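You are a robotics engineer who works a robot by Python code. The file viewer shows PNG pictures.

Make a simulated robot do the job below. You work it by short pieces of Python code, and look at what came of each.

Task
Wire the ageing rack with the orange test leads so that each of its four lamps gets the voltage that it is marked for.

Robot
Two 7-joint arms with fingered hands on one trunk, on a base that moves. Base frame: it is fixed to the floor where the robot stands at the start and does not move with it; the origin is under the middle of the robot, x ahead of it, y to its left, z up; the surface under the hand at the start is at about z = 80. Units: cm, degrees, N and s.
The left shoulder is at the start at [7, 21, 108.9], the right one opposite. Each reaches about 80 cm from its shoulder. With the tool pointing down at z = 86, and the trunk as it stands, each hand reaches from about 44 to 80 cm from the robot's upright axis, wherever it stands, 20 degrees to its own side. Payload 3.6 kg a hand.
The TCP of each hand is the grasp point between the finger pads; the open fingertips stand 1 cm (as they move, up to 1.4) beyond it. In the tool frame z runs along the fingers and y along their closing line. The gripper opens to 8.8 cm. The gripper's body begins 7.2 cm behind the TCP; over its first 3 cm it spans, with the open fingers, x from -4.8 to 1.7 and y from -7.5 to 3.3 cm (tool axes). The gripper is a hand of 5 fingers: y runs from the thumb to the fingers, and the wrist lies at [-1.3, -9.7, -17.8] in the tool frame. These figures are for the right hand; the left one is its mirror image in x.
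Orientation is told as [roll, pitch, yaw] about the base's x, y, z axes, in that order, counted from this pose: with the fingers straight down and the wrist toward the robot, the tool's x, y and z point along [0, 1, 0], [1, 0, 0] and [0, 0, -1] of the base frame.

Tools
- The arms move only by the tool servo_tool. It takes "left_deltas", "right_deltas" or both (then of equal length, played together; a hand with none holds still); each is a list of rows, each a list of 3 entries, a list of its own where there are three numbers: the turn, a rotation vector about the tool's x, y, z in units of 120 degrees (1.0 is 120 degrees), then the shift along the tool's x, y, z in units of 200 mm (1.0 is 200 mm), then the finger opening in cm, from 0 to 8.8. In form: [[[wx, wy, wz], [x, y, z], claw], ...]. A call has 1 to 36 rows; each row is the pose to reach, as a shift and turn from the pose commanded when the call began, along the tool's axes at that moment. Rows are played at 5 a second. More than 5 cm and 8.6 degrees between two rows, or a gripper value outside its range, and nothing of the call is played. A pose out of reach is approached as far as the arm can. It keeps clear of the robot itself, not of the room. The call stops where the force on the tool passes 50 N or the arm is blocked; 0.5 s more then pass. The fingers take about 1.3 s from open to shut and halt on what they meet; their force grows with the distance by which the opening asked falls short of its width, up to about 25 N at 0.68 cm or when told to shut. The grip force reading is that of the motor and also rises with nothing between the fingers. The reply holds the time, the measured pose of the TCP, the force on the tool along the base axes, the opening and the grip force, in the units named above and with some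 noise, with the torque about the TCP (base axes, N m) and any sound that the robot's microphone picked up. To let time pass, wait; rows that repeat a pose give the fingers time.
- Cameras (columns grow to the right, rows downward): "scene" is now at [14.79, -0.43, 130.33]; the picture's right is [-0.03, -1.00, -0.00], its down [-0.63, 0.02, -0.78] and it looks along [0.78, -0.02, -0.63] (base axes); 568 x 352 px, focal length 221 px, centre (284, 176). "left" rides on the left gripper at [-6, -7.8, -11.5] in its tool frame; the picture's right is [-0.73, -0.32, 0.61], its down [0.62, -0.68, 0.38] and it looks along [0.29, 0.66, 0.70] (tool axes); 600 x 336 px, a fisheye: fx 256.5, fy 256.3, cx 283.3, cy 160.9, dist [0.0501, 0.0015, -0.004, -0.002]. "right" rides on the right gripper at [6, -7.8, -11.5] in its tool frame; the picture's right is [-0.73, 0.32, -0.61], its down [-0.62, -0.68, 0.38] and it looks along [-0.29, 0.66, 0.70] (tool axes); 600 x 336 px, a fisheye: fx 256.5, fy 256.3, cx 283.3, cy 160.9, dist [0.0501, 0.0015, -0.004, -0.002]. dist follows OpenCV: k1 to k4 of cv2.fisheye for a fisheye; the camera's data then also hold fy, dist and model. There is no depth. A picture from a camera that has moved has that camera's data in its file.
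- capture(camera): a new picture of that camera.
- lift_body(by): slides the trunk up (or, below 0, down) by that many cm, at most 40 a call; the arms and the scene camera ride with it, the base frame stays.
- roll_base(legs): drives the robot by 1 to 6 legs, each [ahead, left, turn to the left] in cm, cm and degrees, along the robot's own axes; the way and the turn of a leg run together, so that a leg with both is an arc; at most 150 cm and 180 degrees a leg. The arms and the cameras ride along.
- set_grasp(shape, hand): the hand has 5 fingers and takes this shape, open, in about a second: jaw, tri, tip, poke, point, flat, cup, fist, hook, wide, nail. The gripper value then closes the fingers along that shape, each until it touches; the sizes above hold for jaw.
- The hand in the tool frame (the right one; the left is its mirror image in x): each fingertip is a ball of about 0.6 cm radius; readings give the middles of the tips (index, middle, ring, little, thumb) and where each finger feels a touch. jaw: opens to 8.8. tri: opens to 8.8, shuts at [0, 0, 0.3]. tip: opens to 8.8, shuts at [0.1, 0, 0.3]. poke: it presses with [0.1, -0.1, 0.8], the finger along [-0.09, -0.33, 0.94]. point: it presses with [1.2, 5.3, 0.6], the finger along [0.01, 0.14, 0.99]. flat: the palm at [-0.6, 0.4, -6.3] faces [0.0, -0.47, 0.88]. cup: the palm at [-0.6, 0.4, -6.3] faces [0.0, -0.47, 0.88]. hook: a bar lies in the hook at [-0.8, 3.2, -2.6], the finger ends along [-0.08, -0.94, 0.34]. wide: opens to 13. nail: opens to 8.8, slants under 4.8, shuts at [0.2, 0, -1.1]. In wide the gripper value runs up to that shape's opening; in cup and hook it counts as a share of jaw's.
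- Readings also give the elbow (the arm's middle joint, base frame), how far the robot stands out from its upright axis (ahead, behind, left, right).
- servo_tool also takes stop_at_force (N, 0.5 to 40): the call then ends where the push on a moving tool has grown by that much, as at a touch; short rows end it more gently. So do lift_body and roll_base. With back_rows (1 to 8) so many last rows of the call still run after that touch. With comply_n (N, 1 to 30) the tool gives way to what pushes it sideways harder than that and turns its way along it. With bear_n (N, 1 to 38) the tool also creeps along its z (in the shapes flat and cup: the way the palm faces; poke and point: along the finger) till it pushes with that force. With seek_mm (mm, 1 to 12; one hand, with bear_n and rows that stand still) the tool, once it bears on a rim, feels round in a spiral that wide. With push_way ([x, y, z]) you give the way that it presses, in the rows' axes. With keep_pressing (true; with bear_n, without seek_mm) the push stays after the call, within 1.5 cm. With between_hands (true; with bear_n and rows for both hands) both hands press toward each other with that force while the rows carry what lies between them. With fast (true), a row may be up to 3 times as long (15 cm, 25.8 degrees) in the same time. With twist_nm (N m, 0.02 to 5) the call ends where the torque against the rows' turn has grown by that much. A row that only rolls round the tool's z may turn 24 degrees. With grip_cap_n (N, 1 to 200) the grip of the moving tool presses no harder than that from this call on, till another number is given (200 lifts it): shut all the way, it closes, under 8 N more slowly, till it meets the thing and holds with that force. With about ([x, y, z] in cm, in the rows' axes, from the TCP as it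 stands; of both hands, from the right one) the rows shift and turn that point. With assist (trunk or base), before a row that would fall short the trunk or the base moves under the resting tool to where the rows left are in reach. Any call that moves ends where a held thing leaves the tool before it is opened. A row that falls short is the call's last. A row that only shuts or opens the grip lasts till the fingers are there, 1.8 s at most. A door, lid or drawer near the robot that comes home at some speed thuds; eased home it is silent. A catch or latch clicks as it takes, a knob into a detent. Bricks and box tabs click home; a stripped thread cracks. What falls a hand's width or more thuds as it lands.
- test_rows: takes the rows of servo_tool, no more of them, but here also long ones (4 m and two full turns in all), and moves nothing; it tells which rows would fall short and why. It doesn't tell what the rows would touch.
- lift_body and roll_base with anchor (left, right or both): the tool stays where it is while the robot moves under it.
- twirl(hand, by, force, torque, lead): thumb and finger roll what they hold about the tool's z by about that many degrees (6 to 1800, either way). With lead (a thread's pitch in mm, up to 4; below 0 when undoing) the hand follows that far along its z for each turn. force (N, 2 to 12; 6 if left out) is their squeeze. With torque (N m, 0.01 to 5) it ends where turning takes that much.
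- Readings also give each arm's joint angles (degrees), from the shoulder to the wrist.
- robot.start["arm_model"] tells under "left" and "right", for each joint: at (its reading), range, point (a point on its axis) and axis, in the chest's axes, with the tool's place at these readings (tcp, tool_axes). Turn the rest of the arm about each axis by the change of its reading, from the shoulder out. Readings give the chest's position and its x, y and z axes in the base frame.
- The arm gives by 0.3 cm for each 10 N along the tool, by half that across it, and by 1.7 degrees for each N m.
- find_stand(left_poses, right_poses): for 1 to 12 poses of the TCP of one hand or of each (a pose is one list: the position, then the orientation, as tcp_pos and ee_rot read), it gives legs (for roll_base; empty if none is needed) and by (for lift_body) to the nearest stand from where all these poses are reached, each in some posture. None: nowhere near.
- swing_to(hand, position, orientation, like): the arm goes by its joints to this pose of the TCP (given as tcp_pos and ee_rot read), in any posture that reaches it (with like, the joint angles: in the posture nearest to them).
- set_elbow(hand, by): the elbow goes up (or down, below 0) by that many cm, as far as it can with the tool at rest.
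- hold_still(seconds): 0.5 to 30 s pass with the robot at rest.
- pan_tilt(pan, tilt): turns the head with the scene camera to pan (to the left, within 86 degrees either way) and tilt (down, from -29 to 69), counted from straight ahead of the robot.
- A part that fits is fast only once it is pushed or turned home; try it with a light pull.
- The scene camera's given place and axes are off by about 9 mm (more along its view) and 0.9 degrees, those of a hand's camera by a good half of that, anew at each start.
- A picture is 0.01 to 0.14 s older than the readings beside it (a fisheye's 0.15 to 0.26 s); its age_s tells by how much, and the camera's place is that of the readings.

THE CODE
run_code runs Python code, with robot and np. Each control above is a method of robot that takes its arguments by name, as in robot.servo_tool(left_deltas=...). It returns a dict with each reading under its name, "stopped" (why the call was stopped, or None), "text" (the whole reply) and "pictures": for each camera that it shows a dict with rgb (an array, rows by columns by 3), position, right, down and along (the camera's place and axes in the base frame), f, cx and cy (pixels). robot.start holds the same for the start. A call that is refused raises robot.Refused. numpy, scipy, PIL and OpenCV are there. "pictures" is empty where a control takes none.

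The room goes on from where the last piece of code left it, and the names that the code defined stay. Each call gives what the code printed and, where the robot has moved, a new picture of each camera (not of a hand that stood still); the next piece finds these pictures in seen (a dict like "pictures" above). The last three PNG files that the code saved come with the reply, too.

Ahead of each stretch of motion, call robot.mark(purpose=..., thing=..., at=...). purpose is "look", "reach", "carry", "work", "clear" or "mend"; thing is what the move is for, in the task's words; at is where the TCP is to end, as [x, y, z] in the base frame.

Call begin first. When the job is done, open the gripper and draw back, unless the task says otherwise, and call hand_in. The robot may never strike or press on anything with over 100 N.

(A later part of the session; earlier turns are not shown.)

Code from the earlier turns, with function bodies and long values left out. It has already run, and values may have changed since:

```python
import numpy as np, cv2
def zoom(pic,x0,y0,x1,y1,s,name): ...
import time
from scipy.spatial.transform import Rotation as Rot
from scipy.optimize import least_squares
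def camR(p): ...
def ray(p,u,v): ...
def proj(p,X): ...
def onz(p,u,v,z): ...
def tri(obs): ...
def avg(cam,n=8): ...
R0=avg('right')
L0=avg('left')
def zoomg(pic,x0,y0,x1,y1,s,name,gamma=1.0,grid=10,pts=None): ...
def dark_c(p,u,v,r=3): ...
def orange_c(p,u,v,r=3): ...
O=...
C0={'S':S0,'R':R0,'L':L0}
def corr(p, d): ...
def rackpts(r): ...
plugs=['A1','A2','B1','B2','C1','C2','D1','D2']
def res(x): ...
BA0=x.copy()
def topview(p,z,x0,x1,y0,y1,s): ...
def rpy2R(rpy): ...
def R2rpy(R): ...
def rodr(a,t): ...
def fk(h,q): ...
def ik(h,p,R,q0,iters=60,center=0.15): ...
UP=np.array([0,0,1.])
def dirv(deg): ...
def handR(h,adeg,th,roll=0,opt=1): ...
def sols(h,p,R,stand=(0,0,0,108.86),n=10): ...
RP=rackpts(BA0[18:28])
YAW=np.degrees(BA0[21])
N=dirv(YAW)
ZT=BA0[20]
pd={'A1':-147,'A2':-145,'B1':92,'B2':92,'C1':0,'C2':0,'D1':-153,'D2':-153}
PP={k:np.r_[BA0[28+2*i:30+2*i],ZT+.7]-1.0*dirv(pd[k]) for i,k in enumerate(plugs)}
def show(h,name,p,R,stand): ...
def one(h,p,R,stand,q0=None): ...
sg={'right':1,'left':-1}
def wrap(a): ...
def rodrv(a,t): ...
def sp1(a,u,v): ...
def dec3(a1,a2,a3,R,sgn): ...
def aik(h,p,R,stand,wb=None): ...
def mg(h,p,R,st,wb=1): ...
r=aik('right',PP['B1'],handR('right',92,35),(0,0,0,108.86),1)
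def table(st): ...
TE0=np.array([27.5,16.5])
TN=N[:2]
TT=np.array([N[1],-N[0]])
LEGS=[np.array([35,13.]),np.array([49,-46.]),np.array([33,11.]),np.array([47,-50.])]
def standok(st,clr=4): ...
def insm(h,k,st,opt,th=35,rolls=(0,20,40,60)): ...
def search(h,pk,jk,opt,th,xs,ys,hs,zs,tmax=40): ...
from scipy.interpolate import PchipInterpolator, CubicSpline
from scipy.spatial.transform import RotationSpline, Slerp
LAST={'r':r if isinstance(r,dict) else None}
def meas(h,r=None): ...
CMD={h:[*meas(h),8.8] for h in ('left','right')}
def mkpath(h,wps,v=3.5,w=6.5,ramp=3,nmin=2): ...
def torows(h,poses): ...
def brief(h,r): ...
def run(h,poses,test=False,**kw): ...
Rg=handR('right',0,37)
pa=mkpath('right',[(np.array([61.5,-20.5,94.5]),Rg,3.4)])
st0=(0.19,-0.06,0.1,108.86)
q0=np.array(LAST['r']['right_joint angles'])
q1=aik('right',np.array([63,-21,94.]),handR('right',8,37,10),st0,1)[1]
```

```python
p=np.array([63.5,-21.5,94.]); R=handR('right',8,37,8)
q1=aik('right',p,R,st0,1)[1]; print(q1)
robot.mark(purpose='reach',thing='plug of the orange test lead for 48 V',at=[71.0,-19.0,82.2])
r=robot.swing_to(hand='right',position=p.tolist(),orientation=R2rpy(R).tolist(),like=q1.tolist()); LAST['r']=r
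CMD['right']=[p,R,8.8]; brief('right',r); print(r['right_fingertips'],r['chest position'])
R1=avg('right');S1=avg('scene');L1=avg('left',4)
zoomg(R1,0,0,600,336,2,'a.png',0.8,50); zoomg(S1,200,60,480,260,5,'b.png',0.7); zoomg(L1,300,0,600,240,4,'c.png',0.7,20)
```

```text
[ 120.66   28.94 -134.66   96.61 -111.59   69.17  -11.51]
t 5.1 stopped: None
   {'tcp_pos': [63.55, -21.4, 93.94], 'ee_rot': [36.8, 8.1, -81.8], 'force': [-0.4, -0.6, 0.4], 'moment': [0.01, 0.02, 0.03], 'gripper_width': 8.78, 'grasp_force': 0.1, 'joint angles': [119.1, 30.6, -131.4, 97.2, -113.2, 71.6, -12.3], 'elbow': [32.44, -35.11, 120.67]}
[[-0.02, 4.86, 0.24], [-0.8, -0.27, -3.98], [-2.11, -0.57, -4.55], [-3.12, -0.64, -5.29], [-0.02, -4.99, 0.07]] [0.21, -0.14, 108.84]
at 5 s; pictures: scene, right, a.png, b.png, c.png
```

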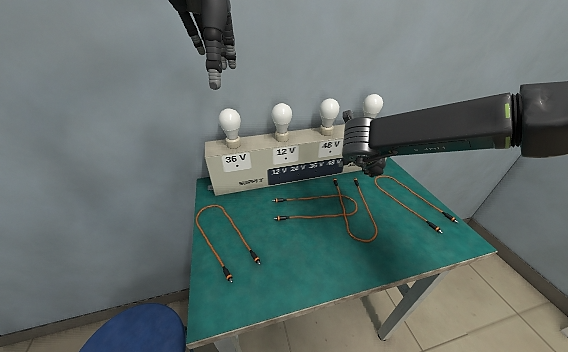

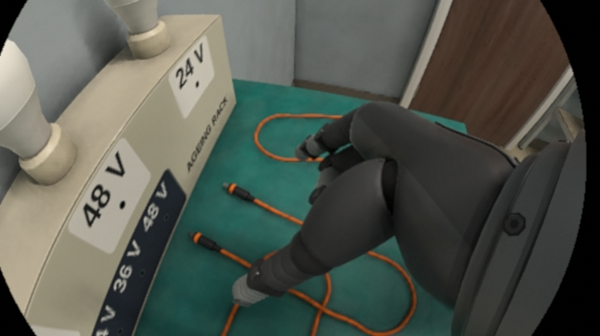

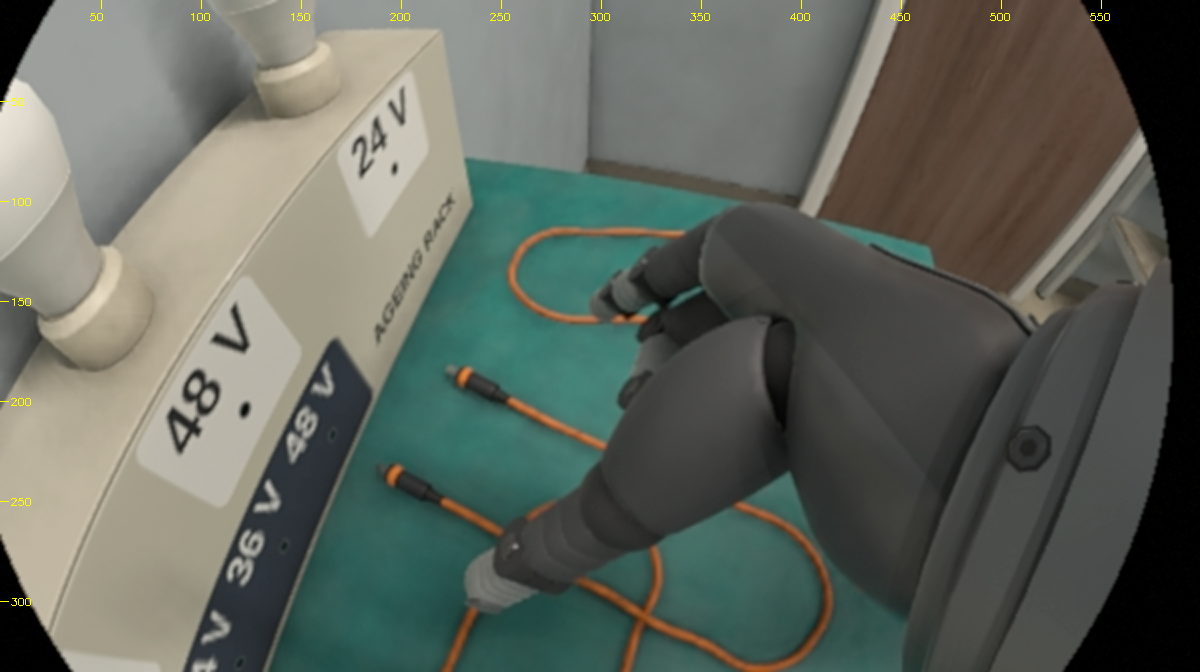

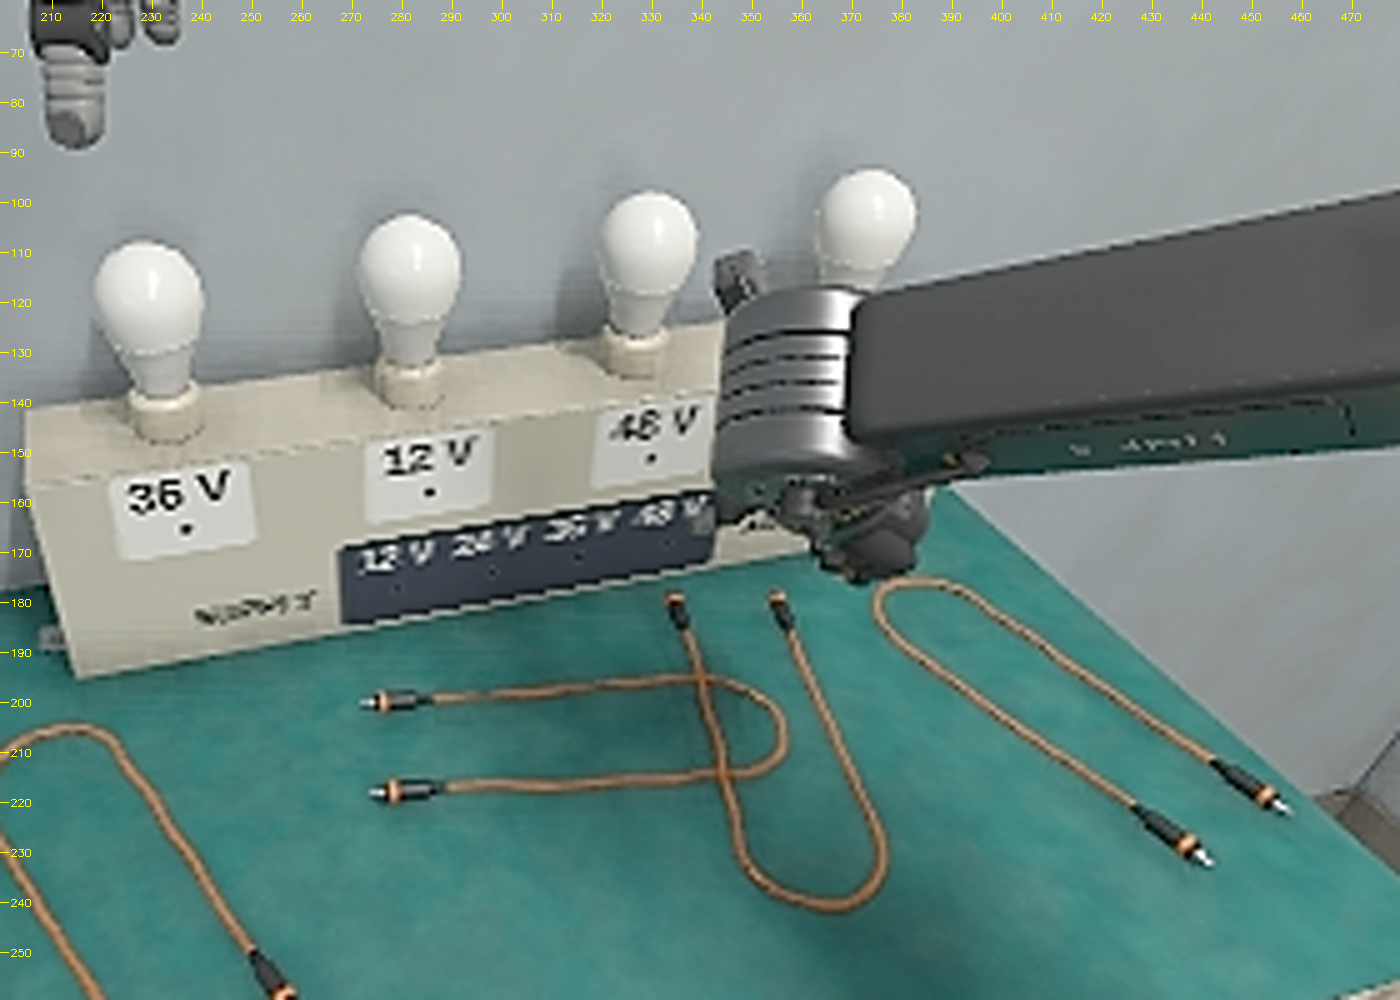

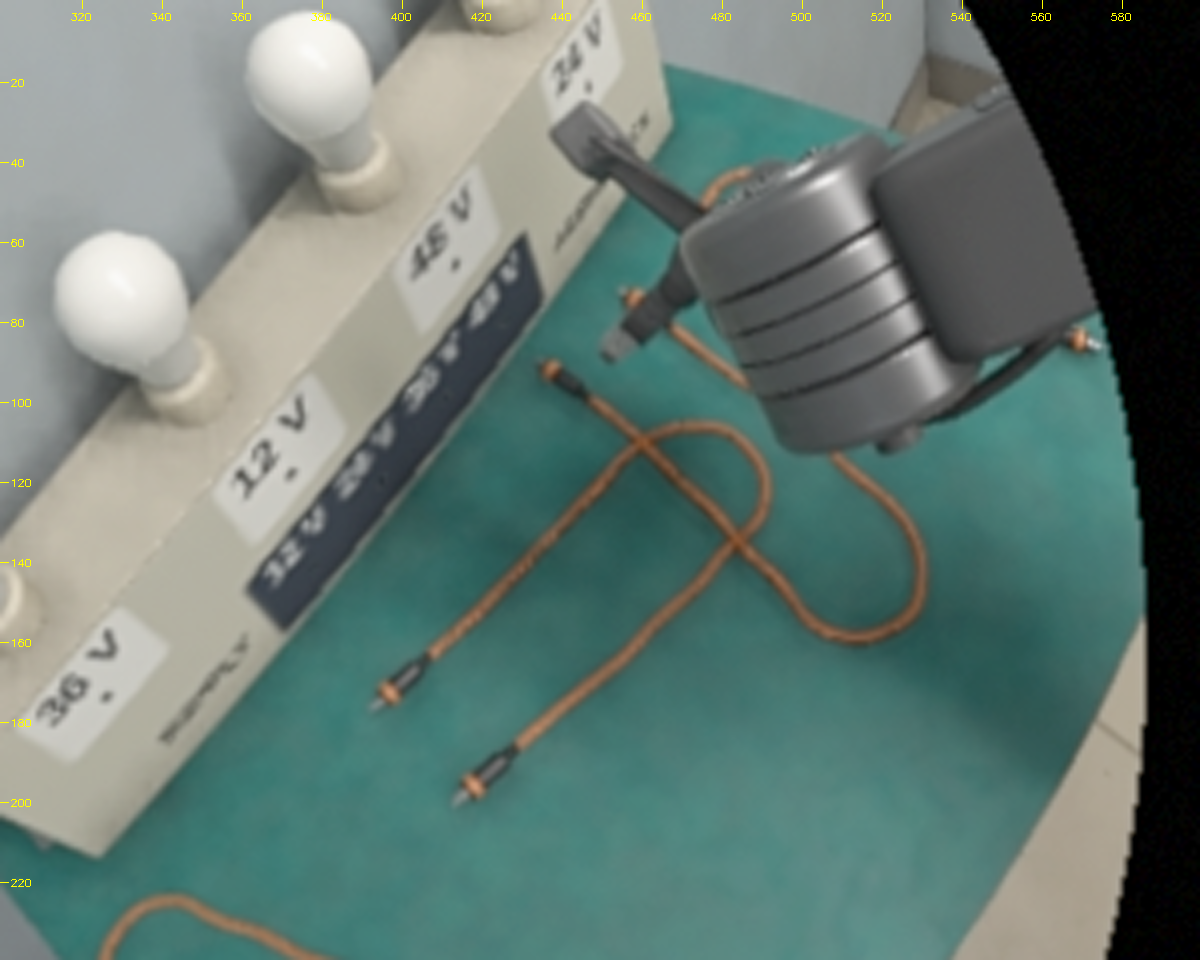

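```python
def Pm(name,x):
    D=rackpts(x[18:28]); return D[name]
R1c=corr(R1,BA0[6:12])
pts=[proj(R1c,RP[k]) for k in RP]+[proj(R1c,np.r_[BA0[28+2*i:30+2*i],ZT+.7]) for i in (4,5)]
p,R=meas('right'); ft=np.array(LAST['r']['right_fingertips'])
pts+=[proj(R1c,p+R@f) for f in ft]
print({k:proj(R1c,RP[k]).round(1).tolist() for k in RP})
zoomg(R1,100,160,280,336,7,'a.png',0.6,10,pts)
zoomg(R1,150,0,340,170,7,'b.png',0.6,10,pts)
zoomg(R1,180,170,270,265,14,'c.png',0.6,10)
```

```text
{'L36': [50.1, 485.3], 'L12': [53.3, 380.8], 'L48': [122.4, 205.8], 'L24': [198.7, 83.1], 'S12': [102.1, 392.5], 'S24': [119.7, 335.8], 'S36': [142.2, 275.9], 'S48': [166.7, 219.0], 'TL': [61.9, 481.7], 'TR': [222.7, 12.5], 'BL': [98.4, 502.4], 'BR': [237.5, 103.0]}
at 5 s; pictures: a.png, b.png, c.png
```

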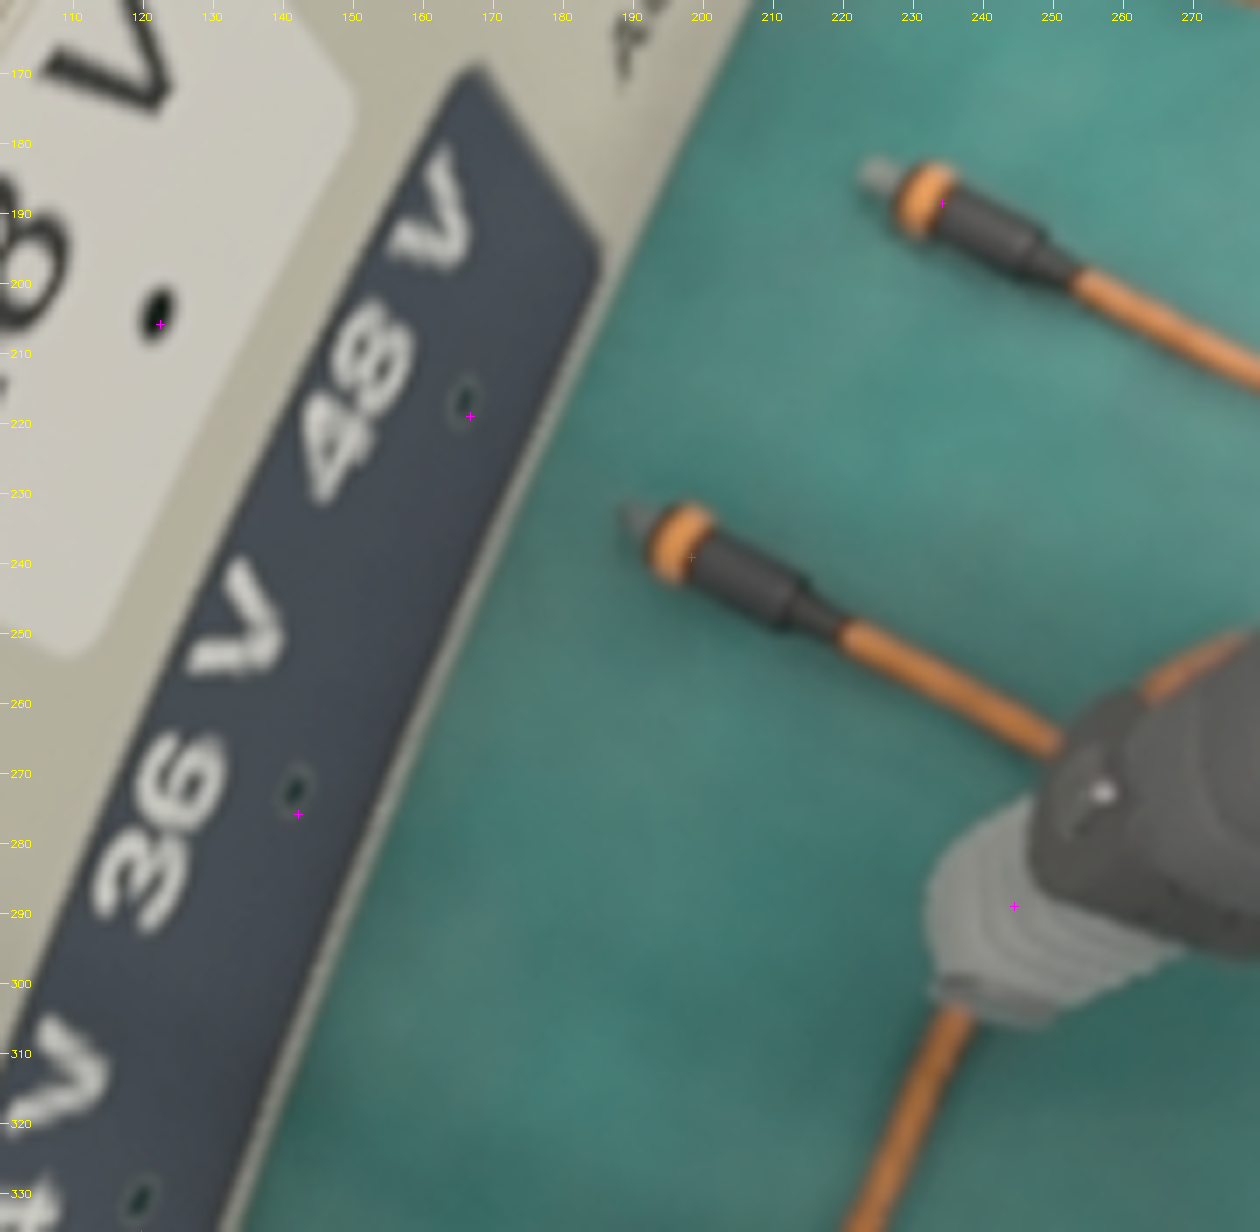

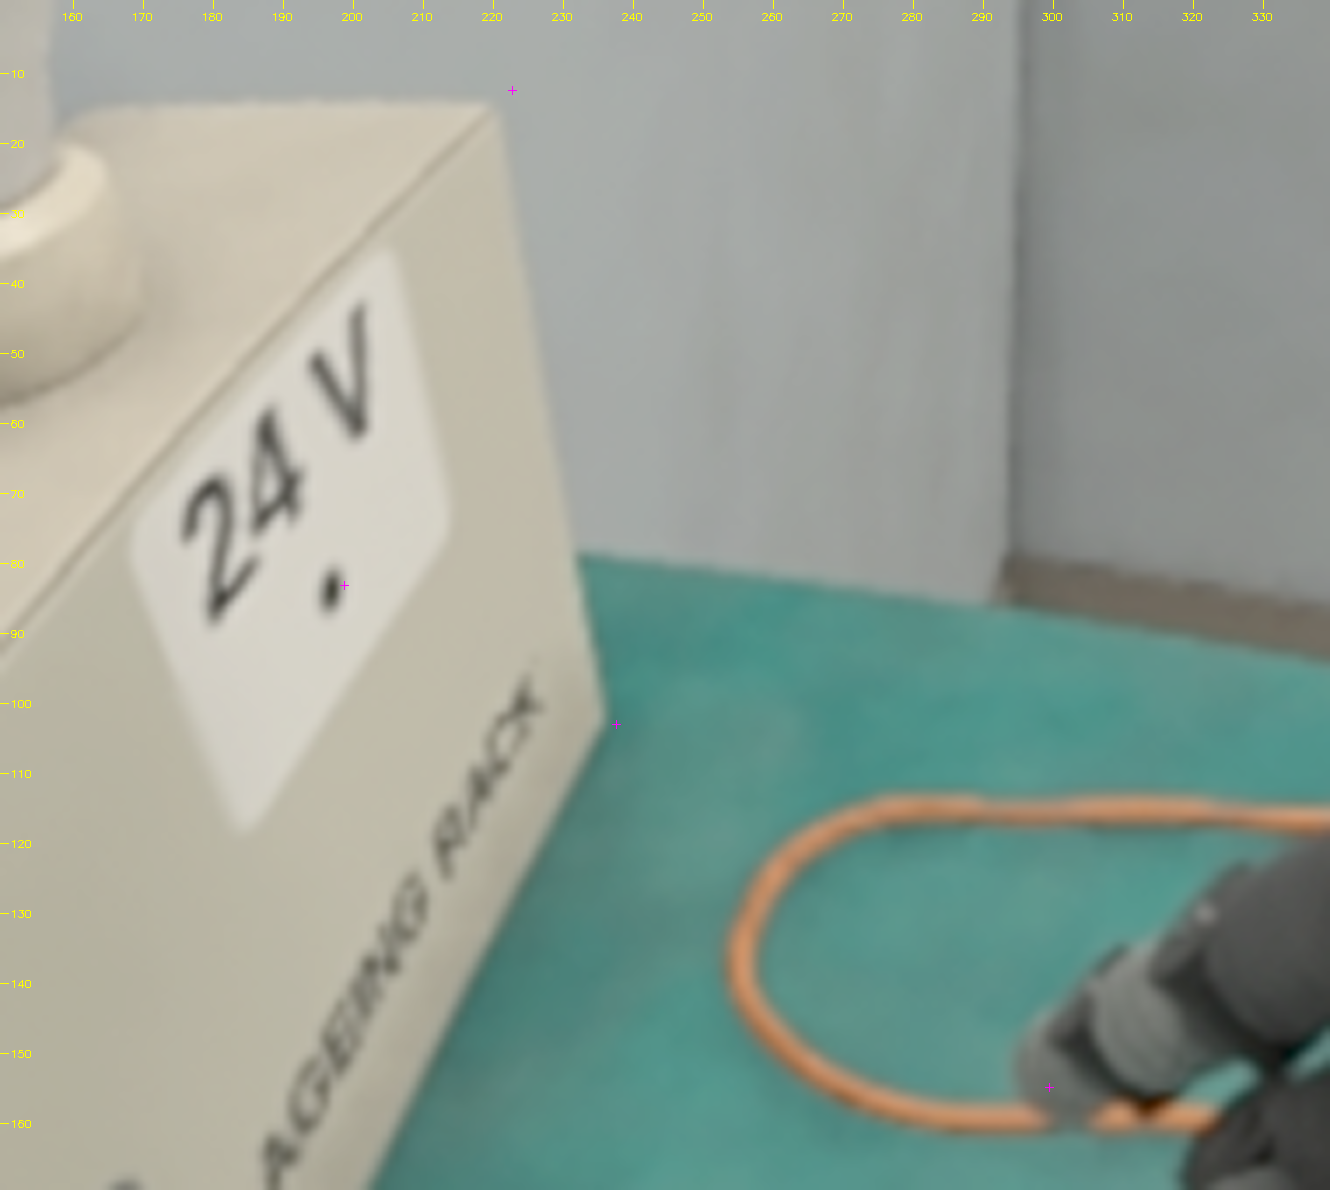

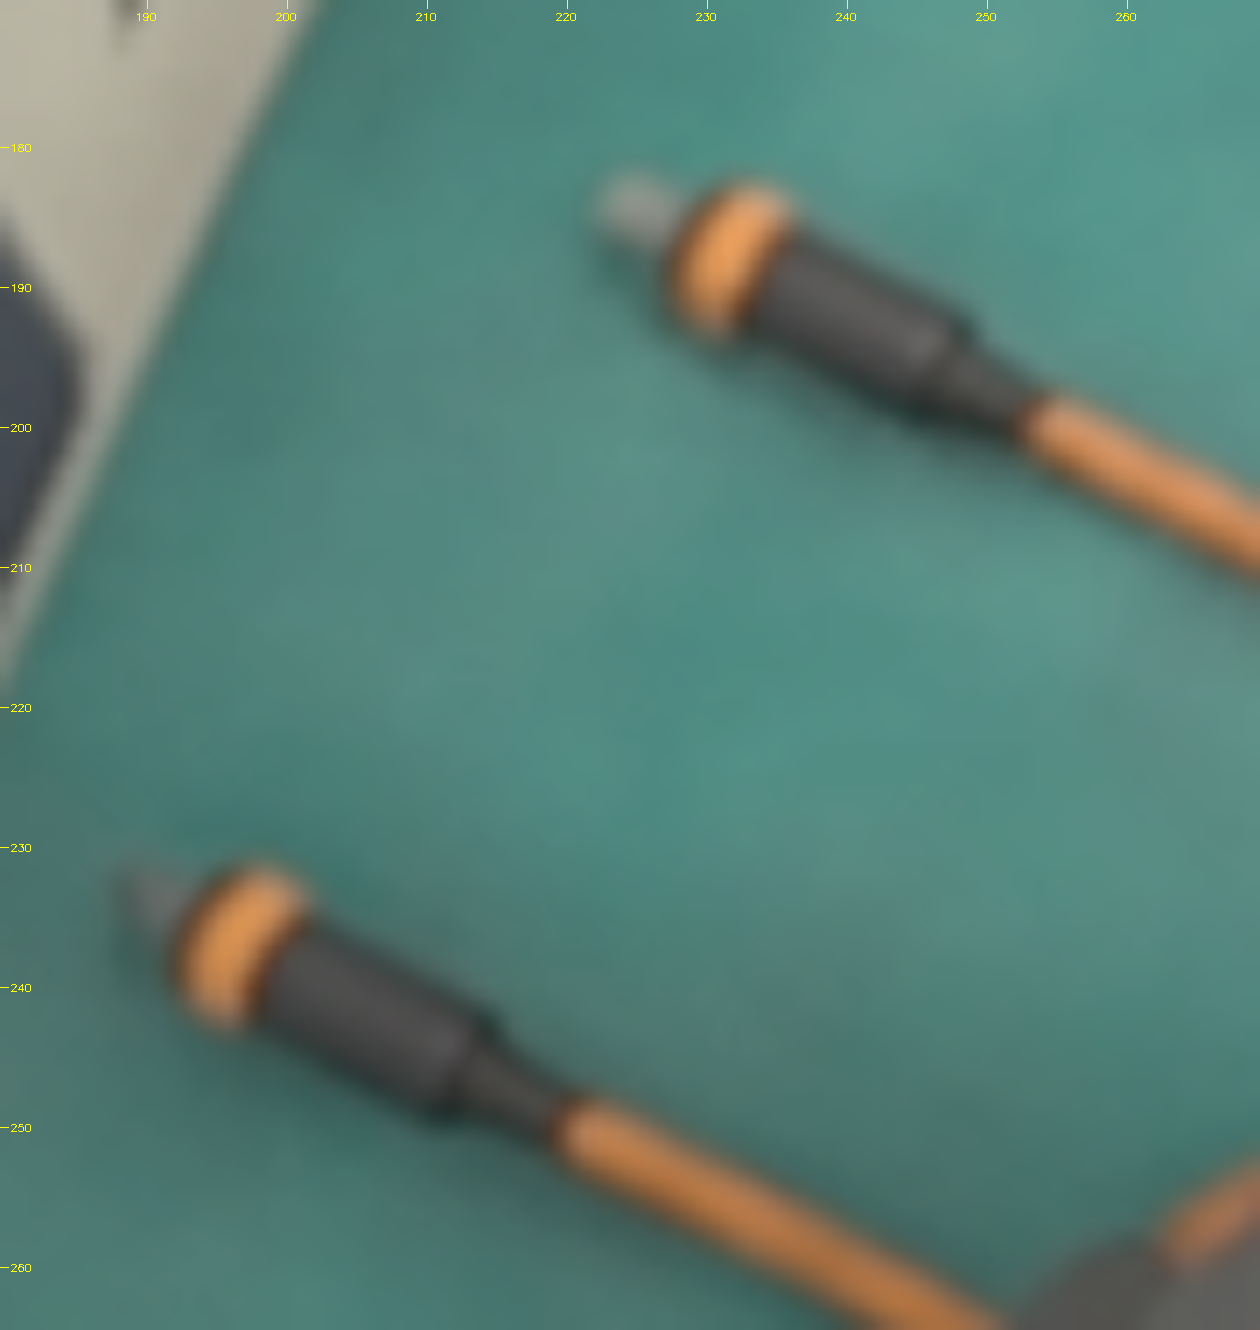

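```python
VIEWS=[]
for c in 'SRL': VIEWS.append(dict(pic=C0[c],cam=c,obs={k:(*o[c],0.25 if k[0]=='L' else 0.55) for k,o in O.items() if c in o}))
ob={}
for k,uv in {'L48':(122,204.5),'L24':(197,84)}.items(): ob[k]=(*dark_c(R1,*uv,5),0.25)
for k,uv in {'S48':(166,216.8),'S36':(141.8,272.5),'S24':(119.6,331)}.items(): ob[k]=(*dark_c(R1,*uv,2),0.35)
ob['TR']=(220.5,14.5,.8); ob['BR']=(236.3,101.8,.8)
ob['C1']=(196.8,237.2,.5); ob['C2']=(231.7,188.2,.5)
print(ob)
VIEWS.append(dict(pic=R1,cam='R',obs=ob))
FREE={k:np.r_[BA0[28+2*i:30+2*i]] for i,k in enumerate(plugs)}   # points lying on the table
EXTRA=[]   # functions (rack dict, rack params)-> residual list
RH=0.62
class B: pass
B.x=BA0[:28].copy(); B.nu={}
def BA(verbose=True):
    names=list(FREE); nv=len(VIEWS)
    def unpack(x):
        D=rackpts(x[18:28])
        for i,k in enumerate(names): D[k]=np.r_[x[28+2*i:30+2*i],x[20]+RH]
        return D,x[28+2*len(names):].reshape(nv,6)
    def res(x,lab=None):
        D,nu=unpack(x); r=[]
        for j,V in enumerate(VIEWS):
            i='SRL'.index(V['cam']); cam=corr(V['pic'],x[i*6:i*6+6]+nu[j]); ks=list(V['obs'])
            o=np.array([V['obs'][k] for k in ks]); e=(proj(cam,np.array([D[k] for k in ks]))-o[:,:2])
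            r+=list((e/o[:,2:]).ravel())
            if lab is not None: lab.append((j,V['cam'],{k:np.round(v,1).tolist() for k,v in zip(ks,e)}))
            r+=list(nu[j,:3]/0.04)+list(nu[j,3:]/np.radians(0.08))
        r+=list(x[0:3]/np.array([.45,.45,.8]))+list(x[3:6]/np.radians(.55))
        for i in (6,12): r+=list(x[i:i+3]/np.array([.27,.27,.45]))+list(x[i+3:i+6]/np.radians(.33))
        for f in EXTRA: r+=list(f(D,x))
        return np.array(r)
    x0=np.r_[B.x,np.ravel([FREE[k] for k in names]),np.zeros(nv*6)]
    s=least_squares(res,x0,loss='soft_l1',f_scale=2.); x=s.x; B.x=x[:28].copy()
    B.D,B.nu=unpack(x)
    for k in names: FREE[k]=B.D[k][:2].copy()
    global ZT,YAW,N,RP
    ZT=x[20];YAW=np.degrees(x[21]);N=dirv(YAW);RP=rackpts(x[18:28])
    sd=np.sqrt(np.diag(np.linalg.inv(s.jac.T@s.jac)))
    if verbose:
        print('cost',round(s.cost,1),len(s.fun))
        for i in range(3): print('SRL'[i],x[i*6:i*6+3],np.degrees(x[i*6+3:i*6+6]),'sd',sd[i*6:i*6+3],np.degrees(sd[i*6+3:i*6+6]))
        print('rack',x[18:28],round(YAW,2),'sd',sd[18:28])
        lab=[];res(x,lab)
        for l in lab[-3:]: print(l,B.nu[l[0]][:3])
def cc(pic,c):
    i='SRL'.index(c); return corr(pic,B.x[i*6:i*6+6])
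BA()
print({k:B.D[k] for k in B.D})
c=cc(R1,'R')
for nm,pp in {'C1':[(188,232.3),(196.8,237.2),(212.8,245.8),(220,249.6)],'C2':[(222.3,183.5),(231.7,188.2),(246.8,196),(253.3,199.3)]}.items():
    X=np.array([onz(c,*q,ZT+z) for q,z in zip(pp,(.62,.6,.55,.5))]); d=X[0]-X[-1]
    print(nm,X,np.degrees(np.arctan2(d[1],d[0])),np.linalg.norm(X-X[1],axis=1))
print([proj(c,p+R@f) for f in ft[[0,4]]])
```

```text
{'L48': (np.float64(121.99282054883781), np.float64(204.45894251366633), 0.25), 'L24': (np.float64(196.8759167408538), np.float64(83.90008054601721), 0.25), 'S48': (np.float64(165.9441391941392), np.float64(216.9652014652015), 0.35), 'S36': (np.float64(141.66458583433374), np.float64(272.6237695078031), 0.35), 'S24': (np.float64(119.53568015291494), np.float64(331.0777317617075), 0.35), 'TR': (220.5, 14.5, 0.8), 'BR': (236.3, 101.8, 0.8), 'C1': (196.8, 237.2, 0.5), 'C2': (231.7, 188.2, 0.5)}
cost 13.2 160
S [-0.05  0.47  0.85] [ 0.23 -0.02  0.02] sd [0.28 0.32 0.31] [0.25 0.23 0.17]
R [ 0.1  -0.02  0.21] [-0.59 -0.23  0.33] sd [0.15 0.15 0.27] [0.13 0.16 0.19]
L [-0.21  0.08 -0.2 ] [-0.19 -0.19  0.11] sd [0.23 0.19 0.28] [0.21 0.2  0.16]
rack [73.62 -9.63 80.58  0.23 61.11 14.66 14.87 10.18  6.34  2.97] 13.26 sd [0.19 0.13 0.33 0.   0.27 0.12 0.07 0.08 0.04 0.08]
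(1, 'R', {'L12': [-0.0, 0.0], 'L48': [0.0, -0.0], 'L24': [0.1, 0.1], 'S12': [0.2, -0.2], 'S24': [-0.1, -0.0], 'S36': [0.3, 0.0], 'S48': [0.2, -0.1], 'TR': [-0.7, -0.0], 'BL': [-0.1, -0.5], 'BR': [-0.0, -0.2], 'B1': [0.2, 0.2], 'B2': [0.2, 0.2], 'C1': [-0.3, 0.0], 'C2': [-0.4, -0.2], 'D1': [0.1, 0.1], 'D2': [0.1, 0.1]}) [0.   0.   0.01]
(2, 'L', {'L36': [-0.0, -0.0], 'L12': [0.1, -0.1], 'L48': [-0.0, 0.0], 'L24': [-0.0, -0.1], 'TL': [0.2, 0.1], 'BL': [0.0, -0.0], 'BR': [-0.3, 0.3], 'A1': [-0.2, 0.2], 'A2': [-0.1, 0.0], 'B1': [-0.0, 0.2], 'B2': [0.0, 0.3], 'C1': [0.2, -0.0], 'C2': [0.1, 0.0], 'D1': [0.0, -0.1]}) [-0.  0. -0.]
(3, 'R', {'L48': [0.1, -0.1], 'L24': [0.0, 0.0], 'S48': [-0.1, 0.1], 'S36': [0.0, 0.0], 'S24': [-0.0, 0.1], 'TR': [0.3, -0.4], 'BR': [-0.4, 0.7], 'C1': [-0.1, -0.1], 'C2': [0.0, -0.2]}) [ 0.   -0.   -0.01]
{'L36': array([68.5 , 12.09, 90.76]), 'L12': array([71.91, -2.39, 90.76]), 'L48': array([ 75.32, -16.87,  90.76]), 'L24': array([ 78.73, -31.35,  90.76]), 'S12': array([71.43, -0.37, 83.55]), 'S24': array([72.89, -6.54, 83.55]), 'S36': array([ 74.34, -12.72,  83.55]), 'S48': array([ 75.8 , -18.89,  83.55]), 'TL': array([66.61, 20.11, 95.24]), 'TR': array([ 80.62, -39.37,  95.24]), 'BL': array([66.61, 20.11, 80.58]), 'BR': array([ 80.62, -39.37,  80.58]), 'A1': array([39.87, 11.35, 81.2 ]), 'A2': array([43.89,  5.5 , 81.2 ]), 'B1': array([63.41,  0.7 , 81.2 ]), 'B2': array([56.33,  0.19, 81.2 ]), 'C1': array([ 72.56, -19.12,  81.2 ]), 'C2': array([ 72.41, -26.18,  81.2 ]), 'D1': array([ 51.26, -42.27,  81.2 ]), 'D2': array([ 54.44, -48.64,  81.2 ])}
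C1 [[ 73.77 -19.08  81.2 ]
 [ 72.55 -19.13  81.18]
 [ 70.46 -19.24  81.13]
 [ 69.56 -19.28  81.08]] 2.7877536472259474 [1.22 0.   2.1  3.  ]
C2 [[ 73.76 -26.16  81.2 ]
 [ 72.4  -26.17  81.18]
 [ 70.28 -26.14  81.13]
 [ 69.41 -26.14  81.08]] -0.23885925077710377 [1.37 0.   2.12 2.99]
[array([297.79, 153.68]), array([241.71, 288.71])]
at 5 s; pictures: none, as the robot has not moved
```

```python
def PIN(h): return np.array([0.05*sg[h],0,0.3])
def tcpfor(h,pin,R): return np.array(pin,float)-R@PIN(h)
Rg=handR('right',2.5,35)
g=B.D['C1']-1.15*dirv(2.5)
pa=mkpath('right',[(tcpfor('right',g+[-0.6,0,2.6],Rg),Rg,2.8)],v=2.5,ramp=3)
t=run('right',pa,test=True)
if 'short' not in t['text']:
    r=run('right',pa); print(r['right_fingertips'])
    R2=avg('right'); c=cc(R2,'R'); p,R=meas('right'); ft=np.array(r['right_fingertips'])
    pts=[proj(c,B.D[k]) for k in B.D]+[proj(c,p+R@f) for f in ft]
    print({k:proj(c,B.D[k]).round(1).tolist() for k in B.D})
    zoomg(R2,130,100,330,300,6,'a.png',0.6,10,pts); zoomg(R2,0,0,600,336,2,'b.png',0.8,50,pts)
```

```text
7 rows: every row is in reach
right fingertips at the last pose, as now bent (base frame): [[70.9, -24.1, 83.9], [67.7, -19.0, 86.8], [66.2, -18.7, 86.6], [65.1, -18.7, 86.5], [70.4, -14.2, 83.9]]
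t 7.7 stopped: None
   {'tcp_pos': [70.6, -19.1, 84.15], 'ee_rot': [35.0, 0.1, -87.5], 'force': [-0.9, 0.0, -0.2], 'moment': [-0.02, 0.02, -0.01], 'gripper_width': 2.85, 'grasp_force': 0.0, 'joint angles': [99.3, 10.7, -133.4, 63.5, -112.8, 70.7, -15.5], 'elbow': [37.22, -24.83, 111.83], "joints allow a turn about the tool's z of": [50.0, -60.0]}
   > right joints allow a turn about the tool's z of: [50.0, -60.0]
   err to last row [-0.    0.08  0.13] [0.1 0.  0. ]
[[-0.05, 1.96, 0.28], [-0.73, -0.32, -4.03], [-2.11, -0.57, -4.55], [-3.12, -0.64, -5.29], [-0.05, -1.98, 0.22]]
{'L36': [200.0, 344.8], 'L12': [36.7, 482.1], 'L48': [154.1, 116.2], 'L24': [247.8, 9.0], 'S12': [114.7, 493.4], 'S24': [130.4, 398.3], 'S36': [165.3, 280.5], 'S48': [201.4, 185.0], 'TL': [383.2, -72.8], 'TR': [268.8, -49.3], 'BL': [165.3, 514.7], 'BR': [263.7, 69.5], 'A1': [452.1, 504.6], 'A2': [469.5, 517.5], 'B1': [265.7, 543.3], 'B2': [383.6, 541.1], 'C1': [249.4, 219.0], 'C2': [287.8, 151.7], 'D1': [479.1, 122.8], 'D2': [452.3, 91.5]}
at 8 s; pictures: scene, right, a.png, b.png
```

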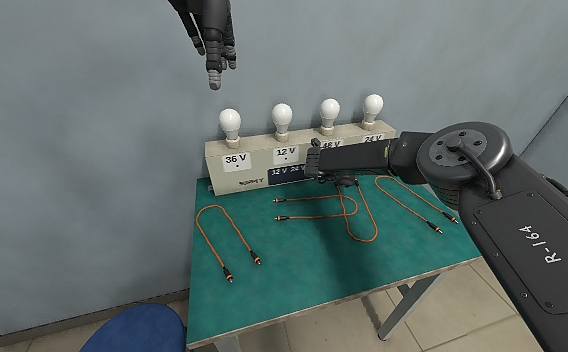

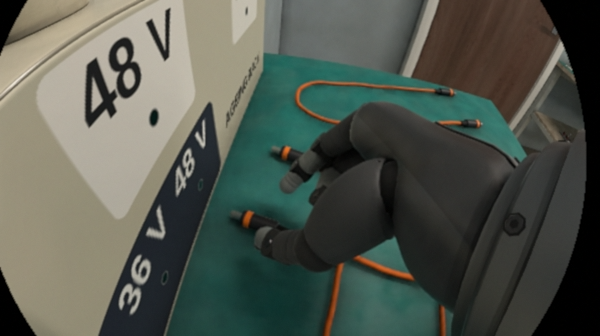

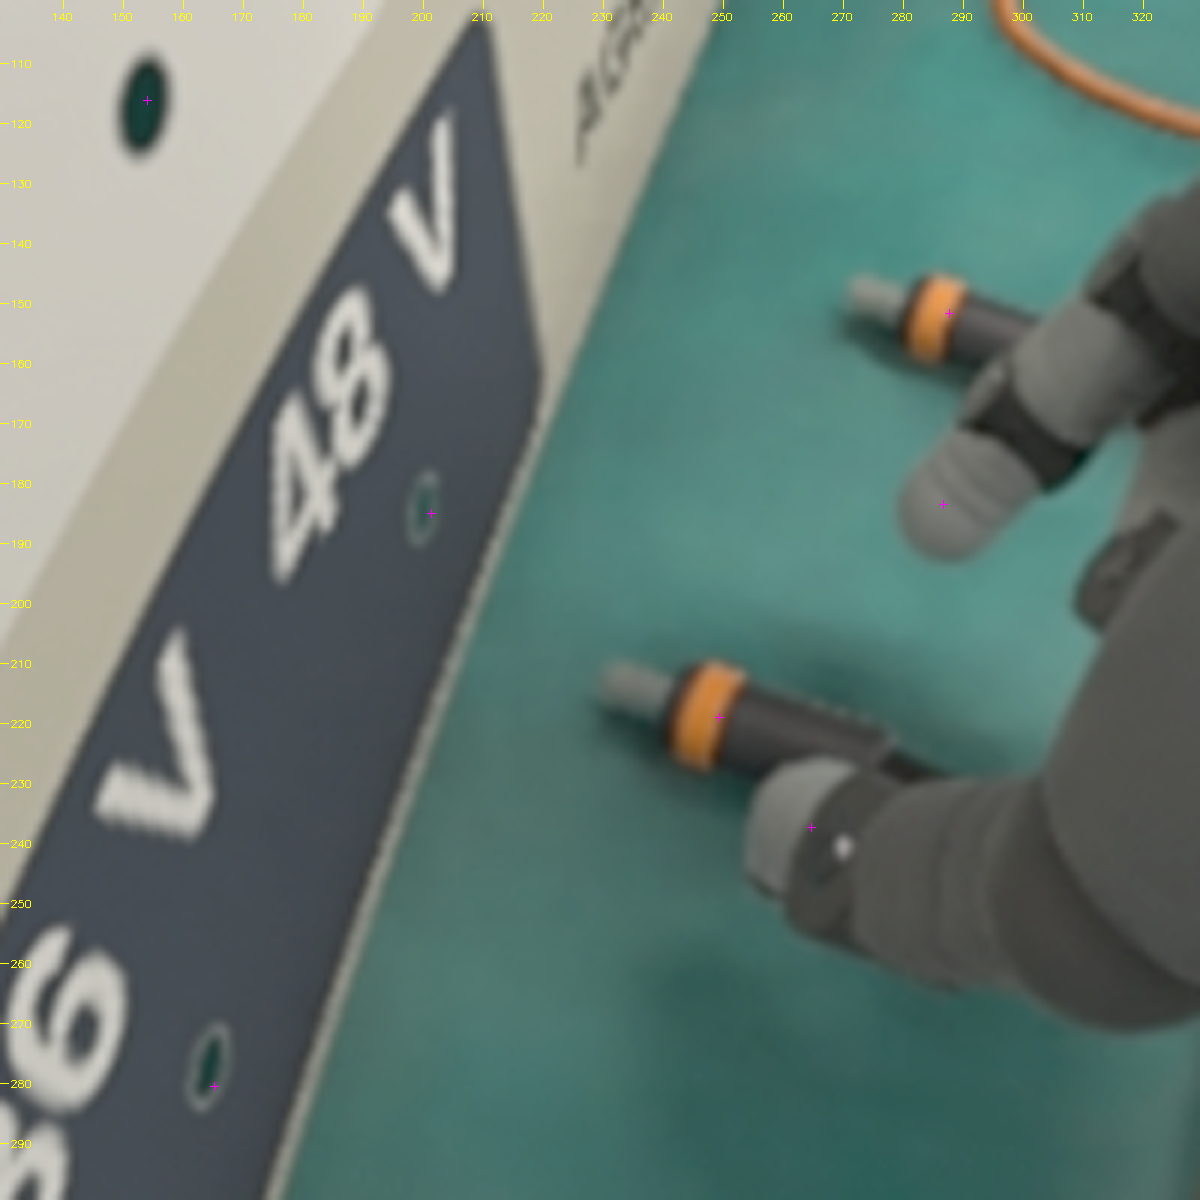

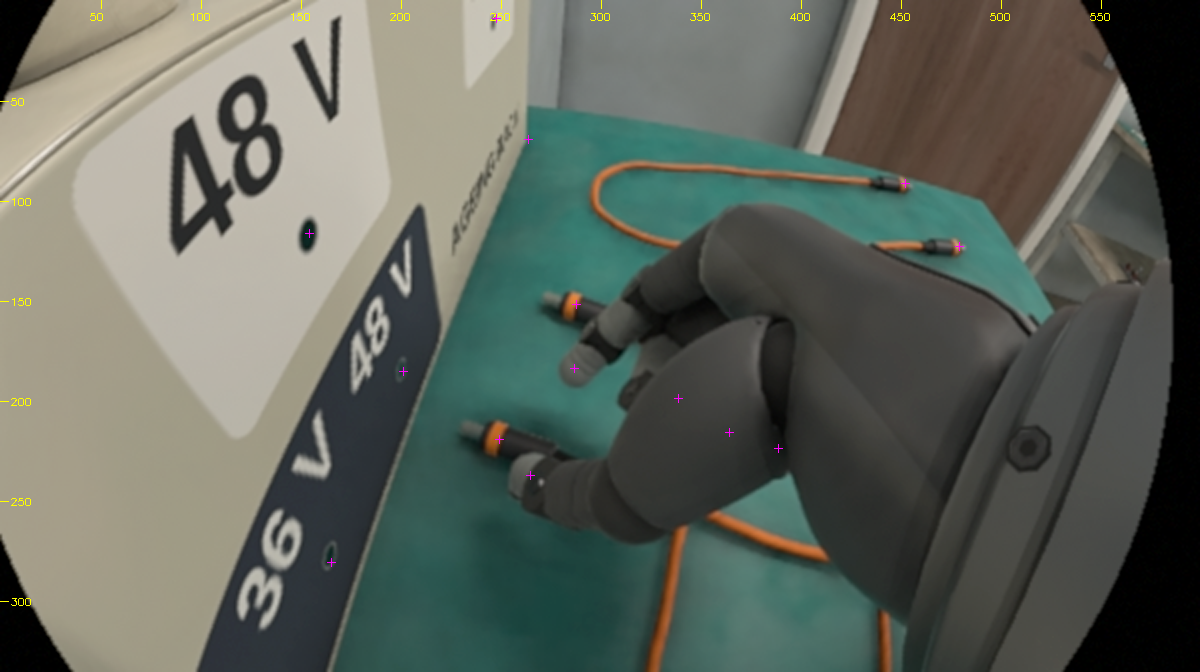

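```python
ob={}
ob['L48']=(*dark_c(R2,153.5,117,11),0.3); ob['L24']=(*dark_c(R2,246.5,10.5,5),0.5)
ob['S48']=(200.1,184.3,.4); ob['S36']=(164.2,277.3,.4)
ob['C1']=(247.8,218.8,.5); ob['C2']=(285.4,152.5,.5)
ob['D1']=(*orange_c(R2,478,123,4),.8); ob['D2']=(*orange_c(R2,451,92,4),.8)
print(ob)
VIEWS.append(dict(pic=R2,cam='R',obs=ob))
p,R=meas('right'); ft=np.array(LAST['r']['right_fingertips'])
def fixobs(pic,cam,X,uv,w):
    i='SRL'.index(cam); X=np.array(X); uv=np.array(uv)
    EXTRA.append(lambda D,x:(proj(corr(pic,x[i*6:i*6+6]),X)-uv)/w)
fixobs(R2,'R',p+R@ft[0],(288,184.3),1.0); fixobs(R2,'R',p+R@ft[4],(265.5,237.5),1.2)
BA()
c=cc(R2,'R')
print([proj(c,p+R@f) for f in ft[[0,4]]],B.D['C1'],B.D['C2'],B.D['S48'])
X=np.array([onz(c,*q,ZT+z) for q,z in zip([(229.5,212.8),(247.8,218.8),(275.5,229)],(.62,.6,.55))]); d=X[0]-X[-1]
print(X,np.degrees(np.arctan2(d[1],d[0])),np.linalg.norm(X-X[1],axis=1))
print(R2['position'],p+R@np.array([6,-7.8,-11.5]))
```

```text
{'L48': (np.float64(153.52951264834388), np.float64(117.2246299862309), 0.3), 'L24': (np.float64(246.16341365996539), np.float64(10.629343629343628), 0.5), 'S48': (200.1, 184.3, 0.4), 'S36': (164.2, 277.3, 0.4), 'C1': (247.8, 218.8, 0.5), 'C2': (285.4, 152.5, 0.5), 'D1': (np.float64(477.7759387024015), np.float64(123.1358962451904), 0.8), 'D2': (np.float64(451.17806224130004), np.float64(91.62011344473402), 0.8)}
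cost 23.0 186
S [-0.18  0.5   0.74] [0.3  0.03 0.15] sd [0.27 0.3  0.25] [0.25 0.22 0.15]
R [ 0.04 -0.05  0.13] [-0.63 -0.14  0.49] sd [0.06 0.07 0.19] [0.09 0.11 0.14]
L [-0.34  0.08 -0.23] [-0.08 -0.23  0.23] sd [0.23 0.17 0.22] [0.19 0.2  0.15]
rack [73.85 -9.63 80.43  0.23 61.41 14.75 14.95 10.24  6.37  3.03] 13.07 sd [0.08 0.09 0.18 0.   0.17 0.09 0.04 0.06 0.02 0.07]
(2, 'L', {'L36': [-0.0, -0.0], 'L12': [0.0, -0.1], 'L48': [-0.0, 0.0], 'L24': [-0.0, -0.1], 'TL': [0.2, 0.1], 'BL': [0.1, -0.0], 'BR': [-0.2, 0.3], 'A1': [-0.2, 0.2], 'A2': [-0.1, 0.0], 'B1': [-0.0, 0.2], 'B2': [-0.0, 0.2], 'C1': [0.2, 0.1], 'C2': [-0.0, 0.1], 'D1': [0.1, -0.1]}) [-0.01  0.   -0.  ]
(3, 'R', {'L48': [0.2, -0.1], 'L24': [-0.1, 0.2], 'S48': [-0.2, -0.1], 'S36': [-0.0, -0.2], 'S24': [-0.0, -0.1], 'TR': [0.1, -0.3], 'BR': [-0.4, 0.8], 'C1': [-0.1, 0.1], 'C2': [-0.3, 0.0]}) [-0.03 -0.02  0.06]
(4, 'R', {'L48': [-0.1, -0.0], 'L24': [0.2, -0.3], 'S48': [0.1, -0.1], 'S36': [0.1, 0.8], 'C1': [-0.1, -0.2], 'C2': [0.3, -0.4], 'D1': [-0.4, 0.0], 'D2': [-0.3, 0.2]}) [ 0.03  0.01 -0.08]
[array([287.48, 183.74]), array([265.8 , 237.38])] [ 72.75 -19.13  81.05] [ 72.6  -26.21  81.05] [ 76.01 -18.94  83.47]
[[ 74.15 -19.04  81.05]
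 [ 72.78 -19.16  81.03]
 [ 70.73 -19.23  80.98]] 3.043371978194392 [1.38 0.   2.05]
[ 68.46 -11.48  96.87] [ 68.58 -11.4   97.03]
at 8 s; pictures: none, as the robot has not moved
```

```python
print(R2['reading'].keys())
np.set_printoptions(precision=3)
for pic,(p,R) in ((R0,meas('right',robot.start)),(R1,(np.array([63.55,-21.4,93.94]),rpy2R([36.8,8.1,-81.8]))),(R2,meas('right')),(R2,CMD['right'][:2]),(seen['right'],meas('right')),(LAST['r']['pictures'].get('right',R2),meas('right'))):
    print(R.T@(pic['position']-p),(camR(pic)@R).ravel(),pic['position'])
print(LAST['r']['pictures'].keys())
p,R=meas('left',robot.start); print(R.T@(L0['position']-p),(camR(L0)@R).ravel())
```

```text
dict_keys(['stopped', 'text', 'taken', 'pictures'])
[  6.05   -7.94  -11.554] [-0.727  0.325 -0.605 -0.623 -0.682  0.383 -0.288  0.655  0.698] [ 34.33 -32.1  126.38]
[  5.82   -7.704 -11.659] [-0.727  0.321 -0.607 -0.622 -0.681  0.385 -0.29   0.658  0.695] [ 60.42 -15.97 107.72]
[  5.809  -7.728 -11.444] [-0.727  0.32  -0.607 -0.622 -0.681  0.385 -0.29   0.658  0.695] [ 68.46 -11.48  96.87]
[  5.893  -7.786 -11.562] [-0.727  0.321 -0.607 -0.621 -0.683  0.385 -0.291  0.657  0.696] [ 68.46 -11.48  96.87]
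[  5.809  -7.728 -11.444] [-0.727  0.32  -0.607 -0.622 -0.681  0.385 -0.29   0.658  0.695] [ 68.46 -11.48  96.87]
[  5.809  -7.728 -11.444] [-0.727  0.32  -0.607 -0.622 -0.681  0.385 -0.29   0.658  0.695] [ 68.46 -11.48  96.87]
dict_keys([])
[ -5.95   -7.72  -11.361] [-0.727 -0.323  0.606  0.623 -0.682  0.384  0.289  0.657  0.697]
at 8 s; pictures: none, as the robot has not moved
```

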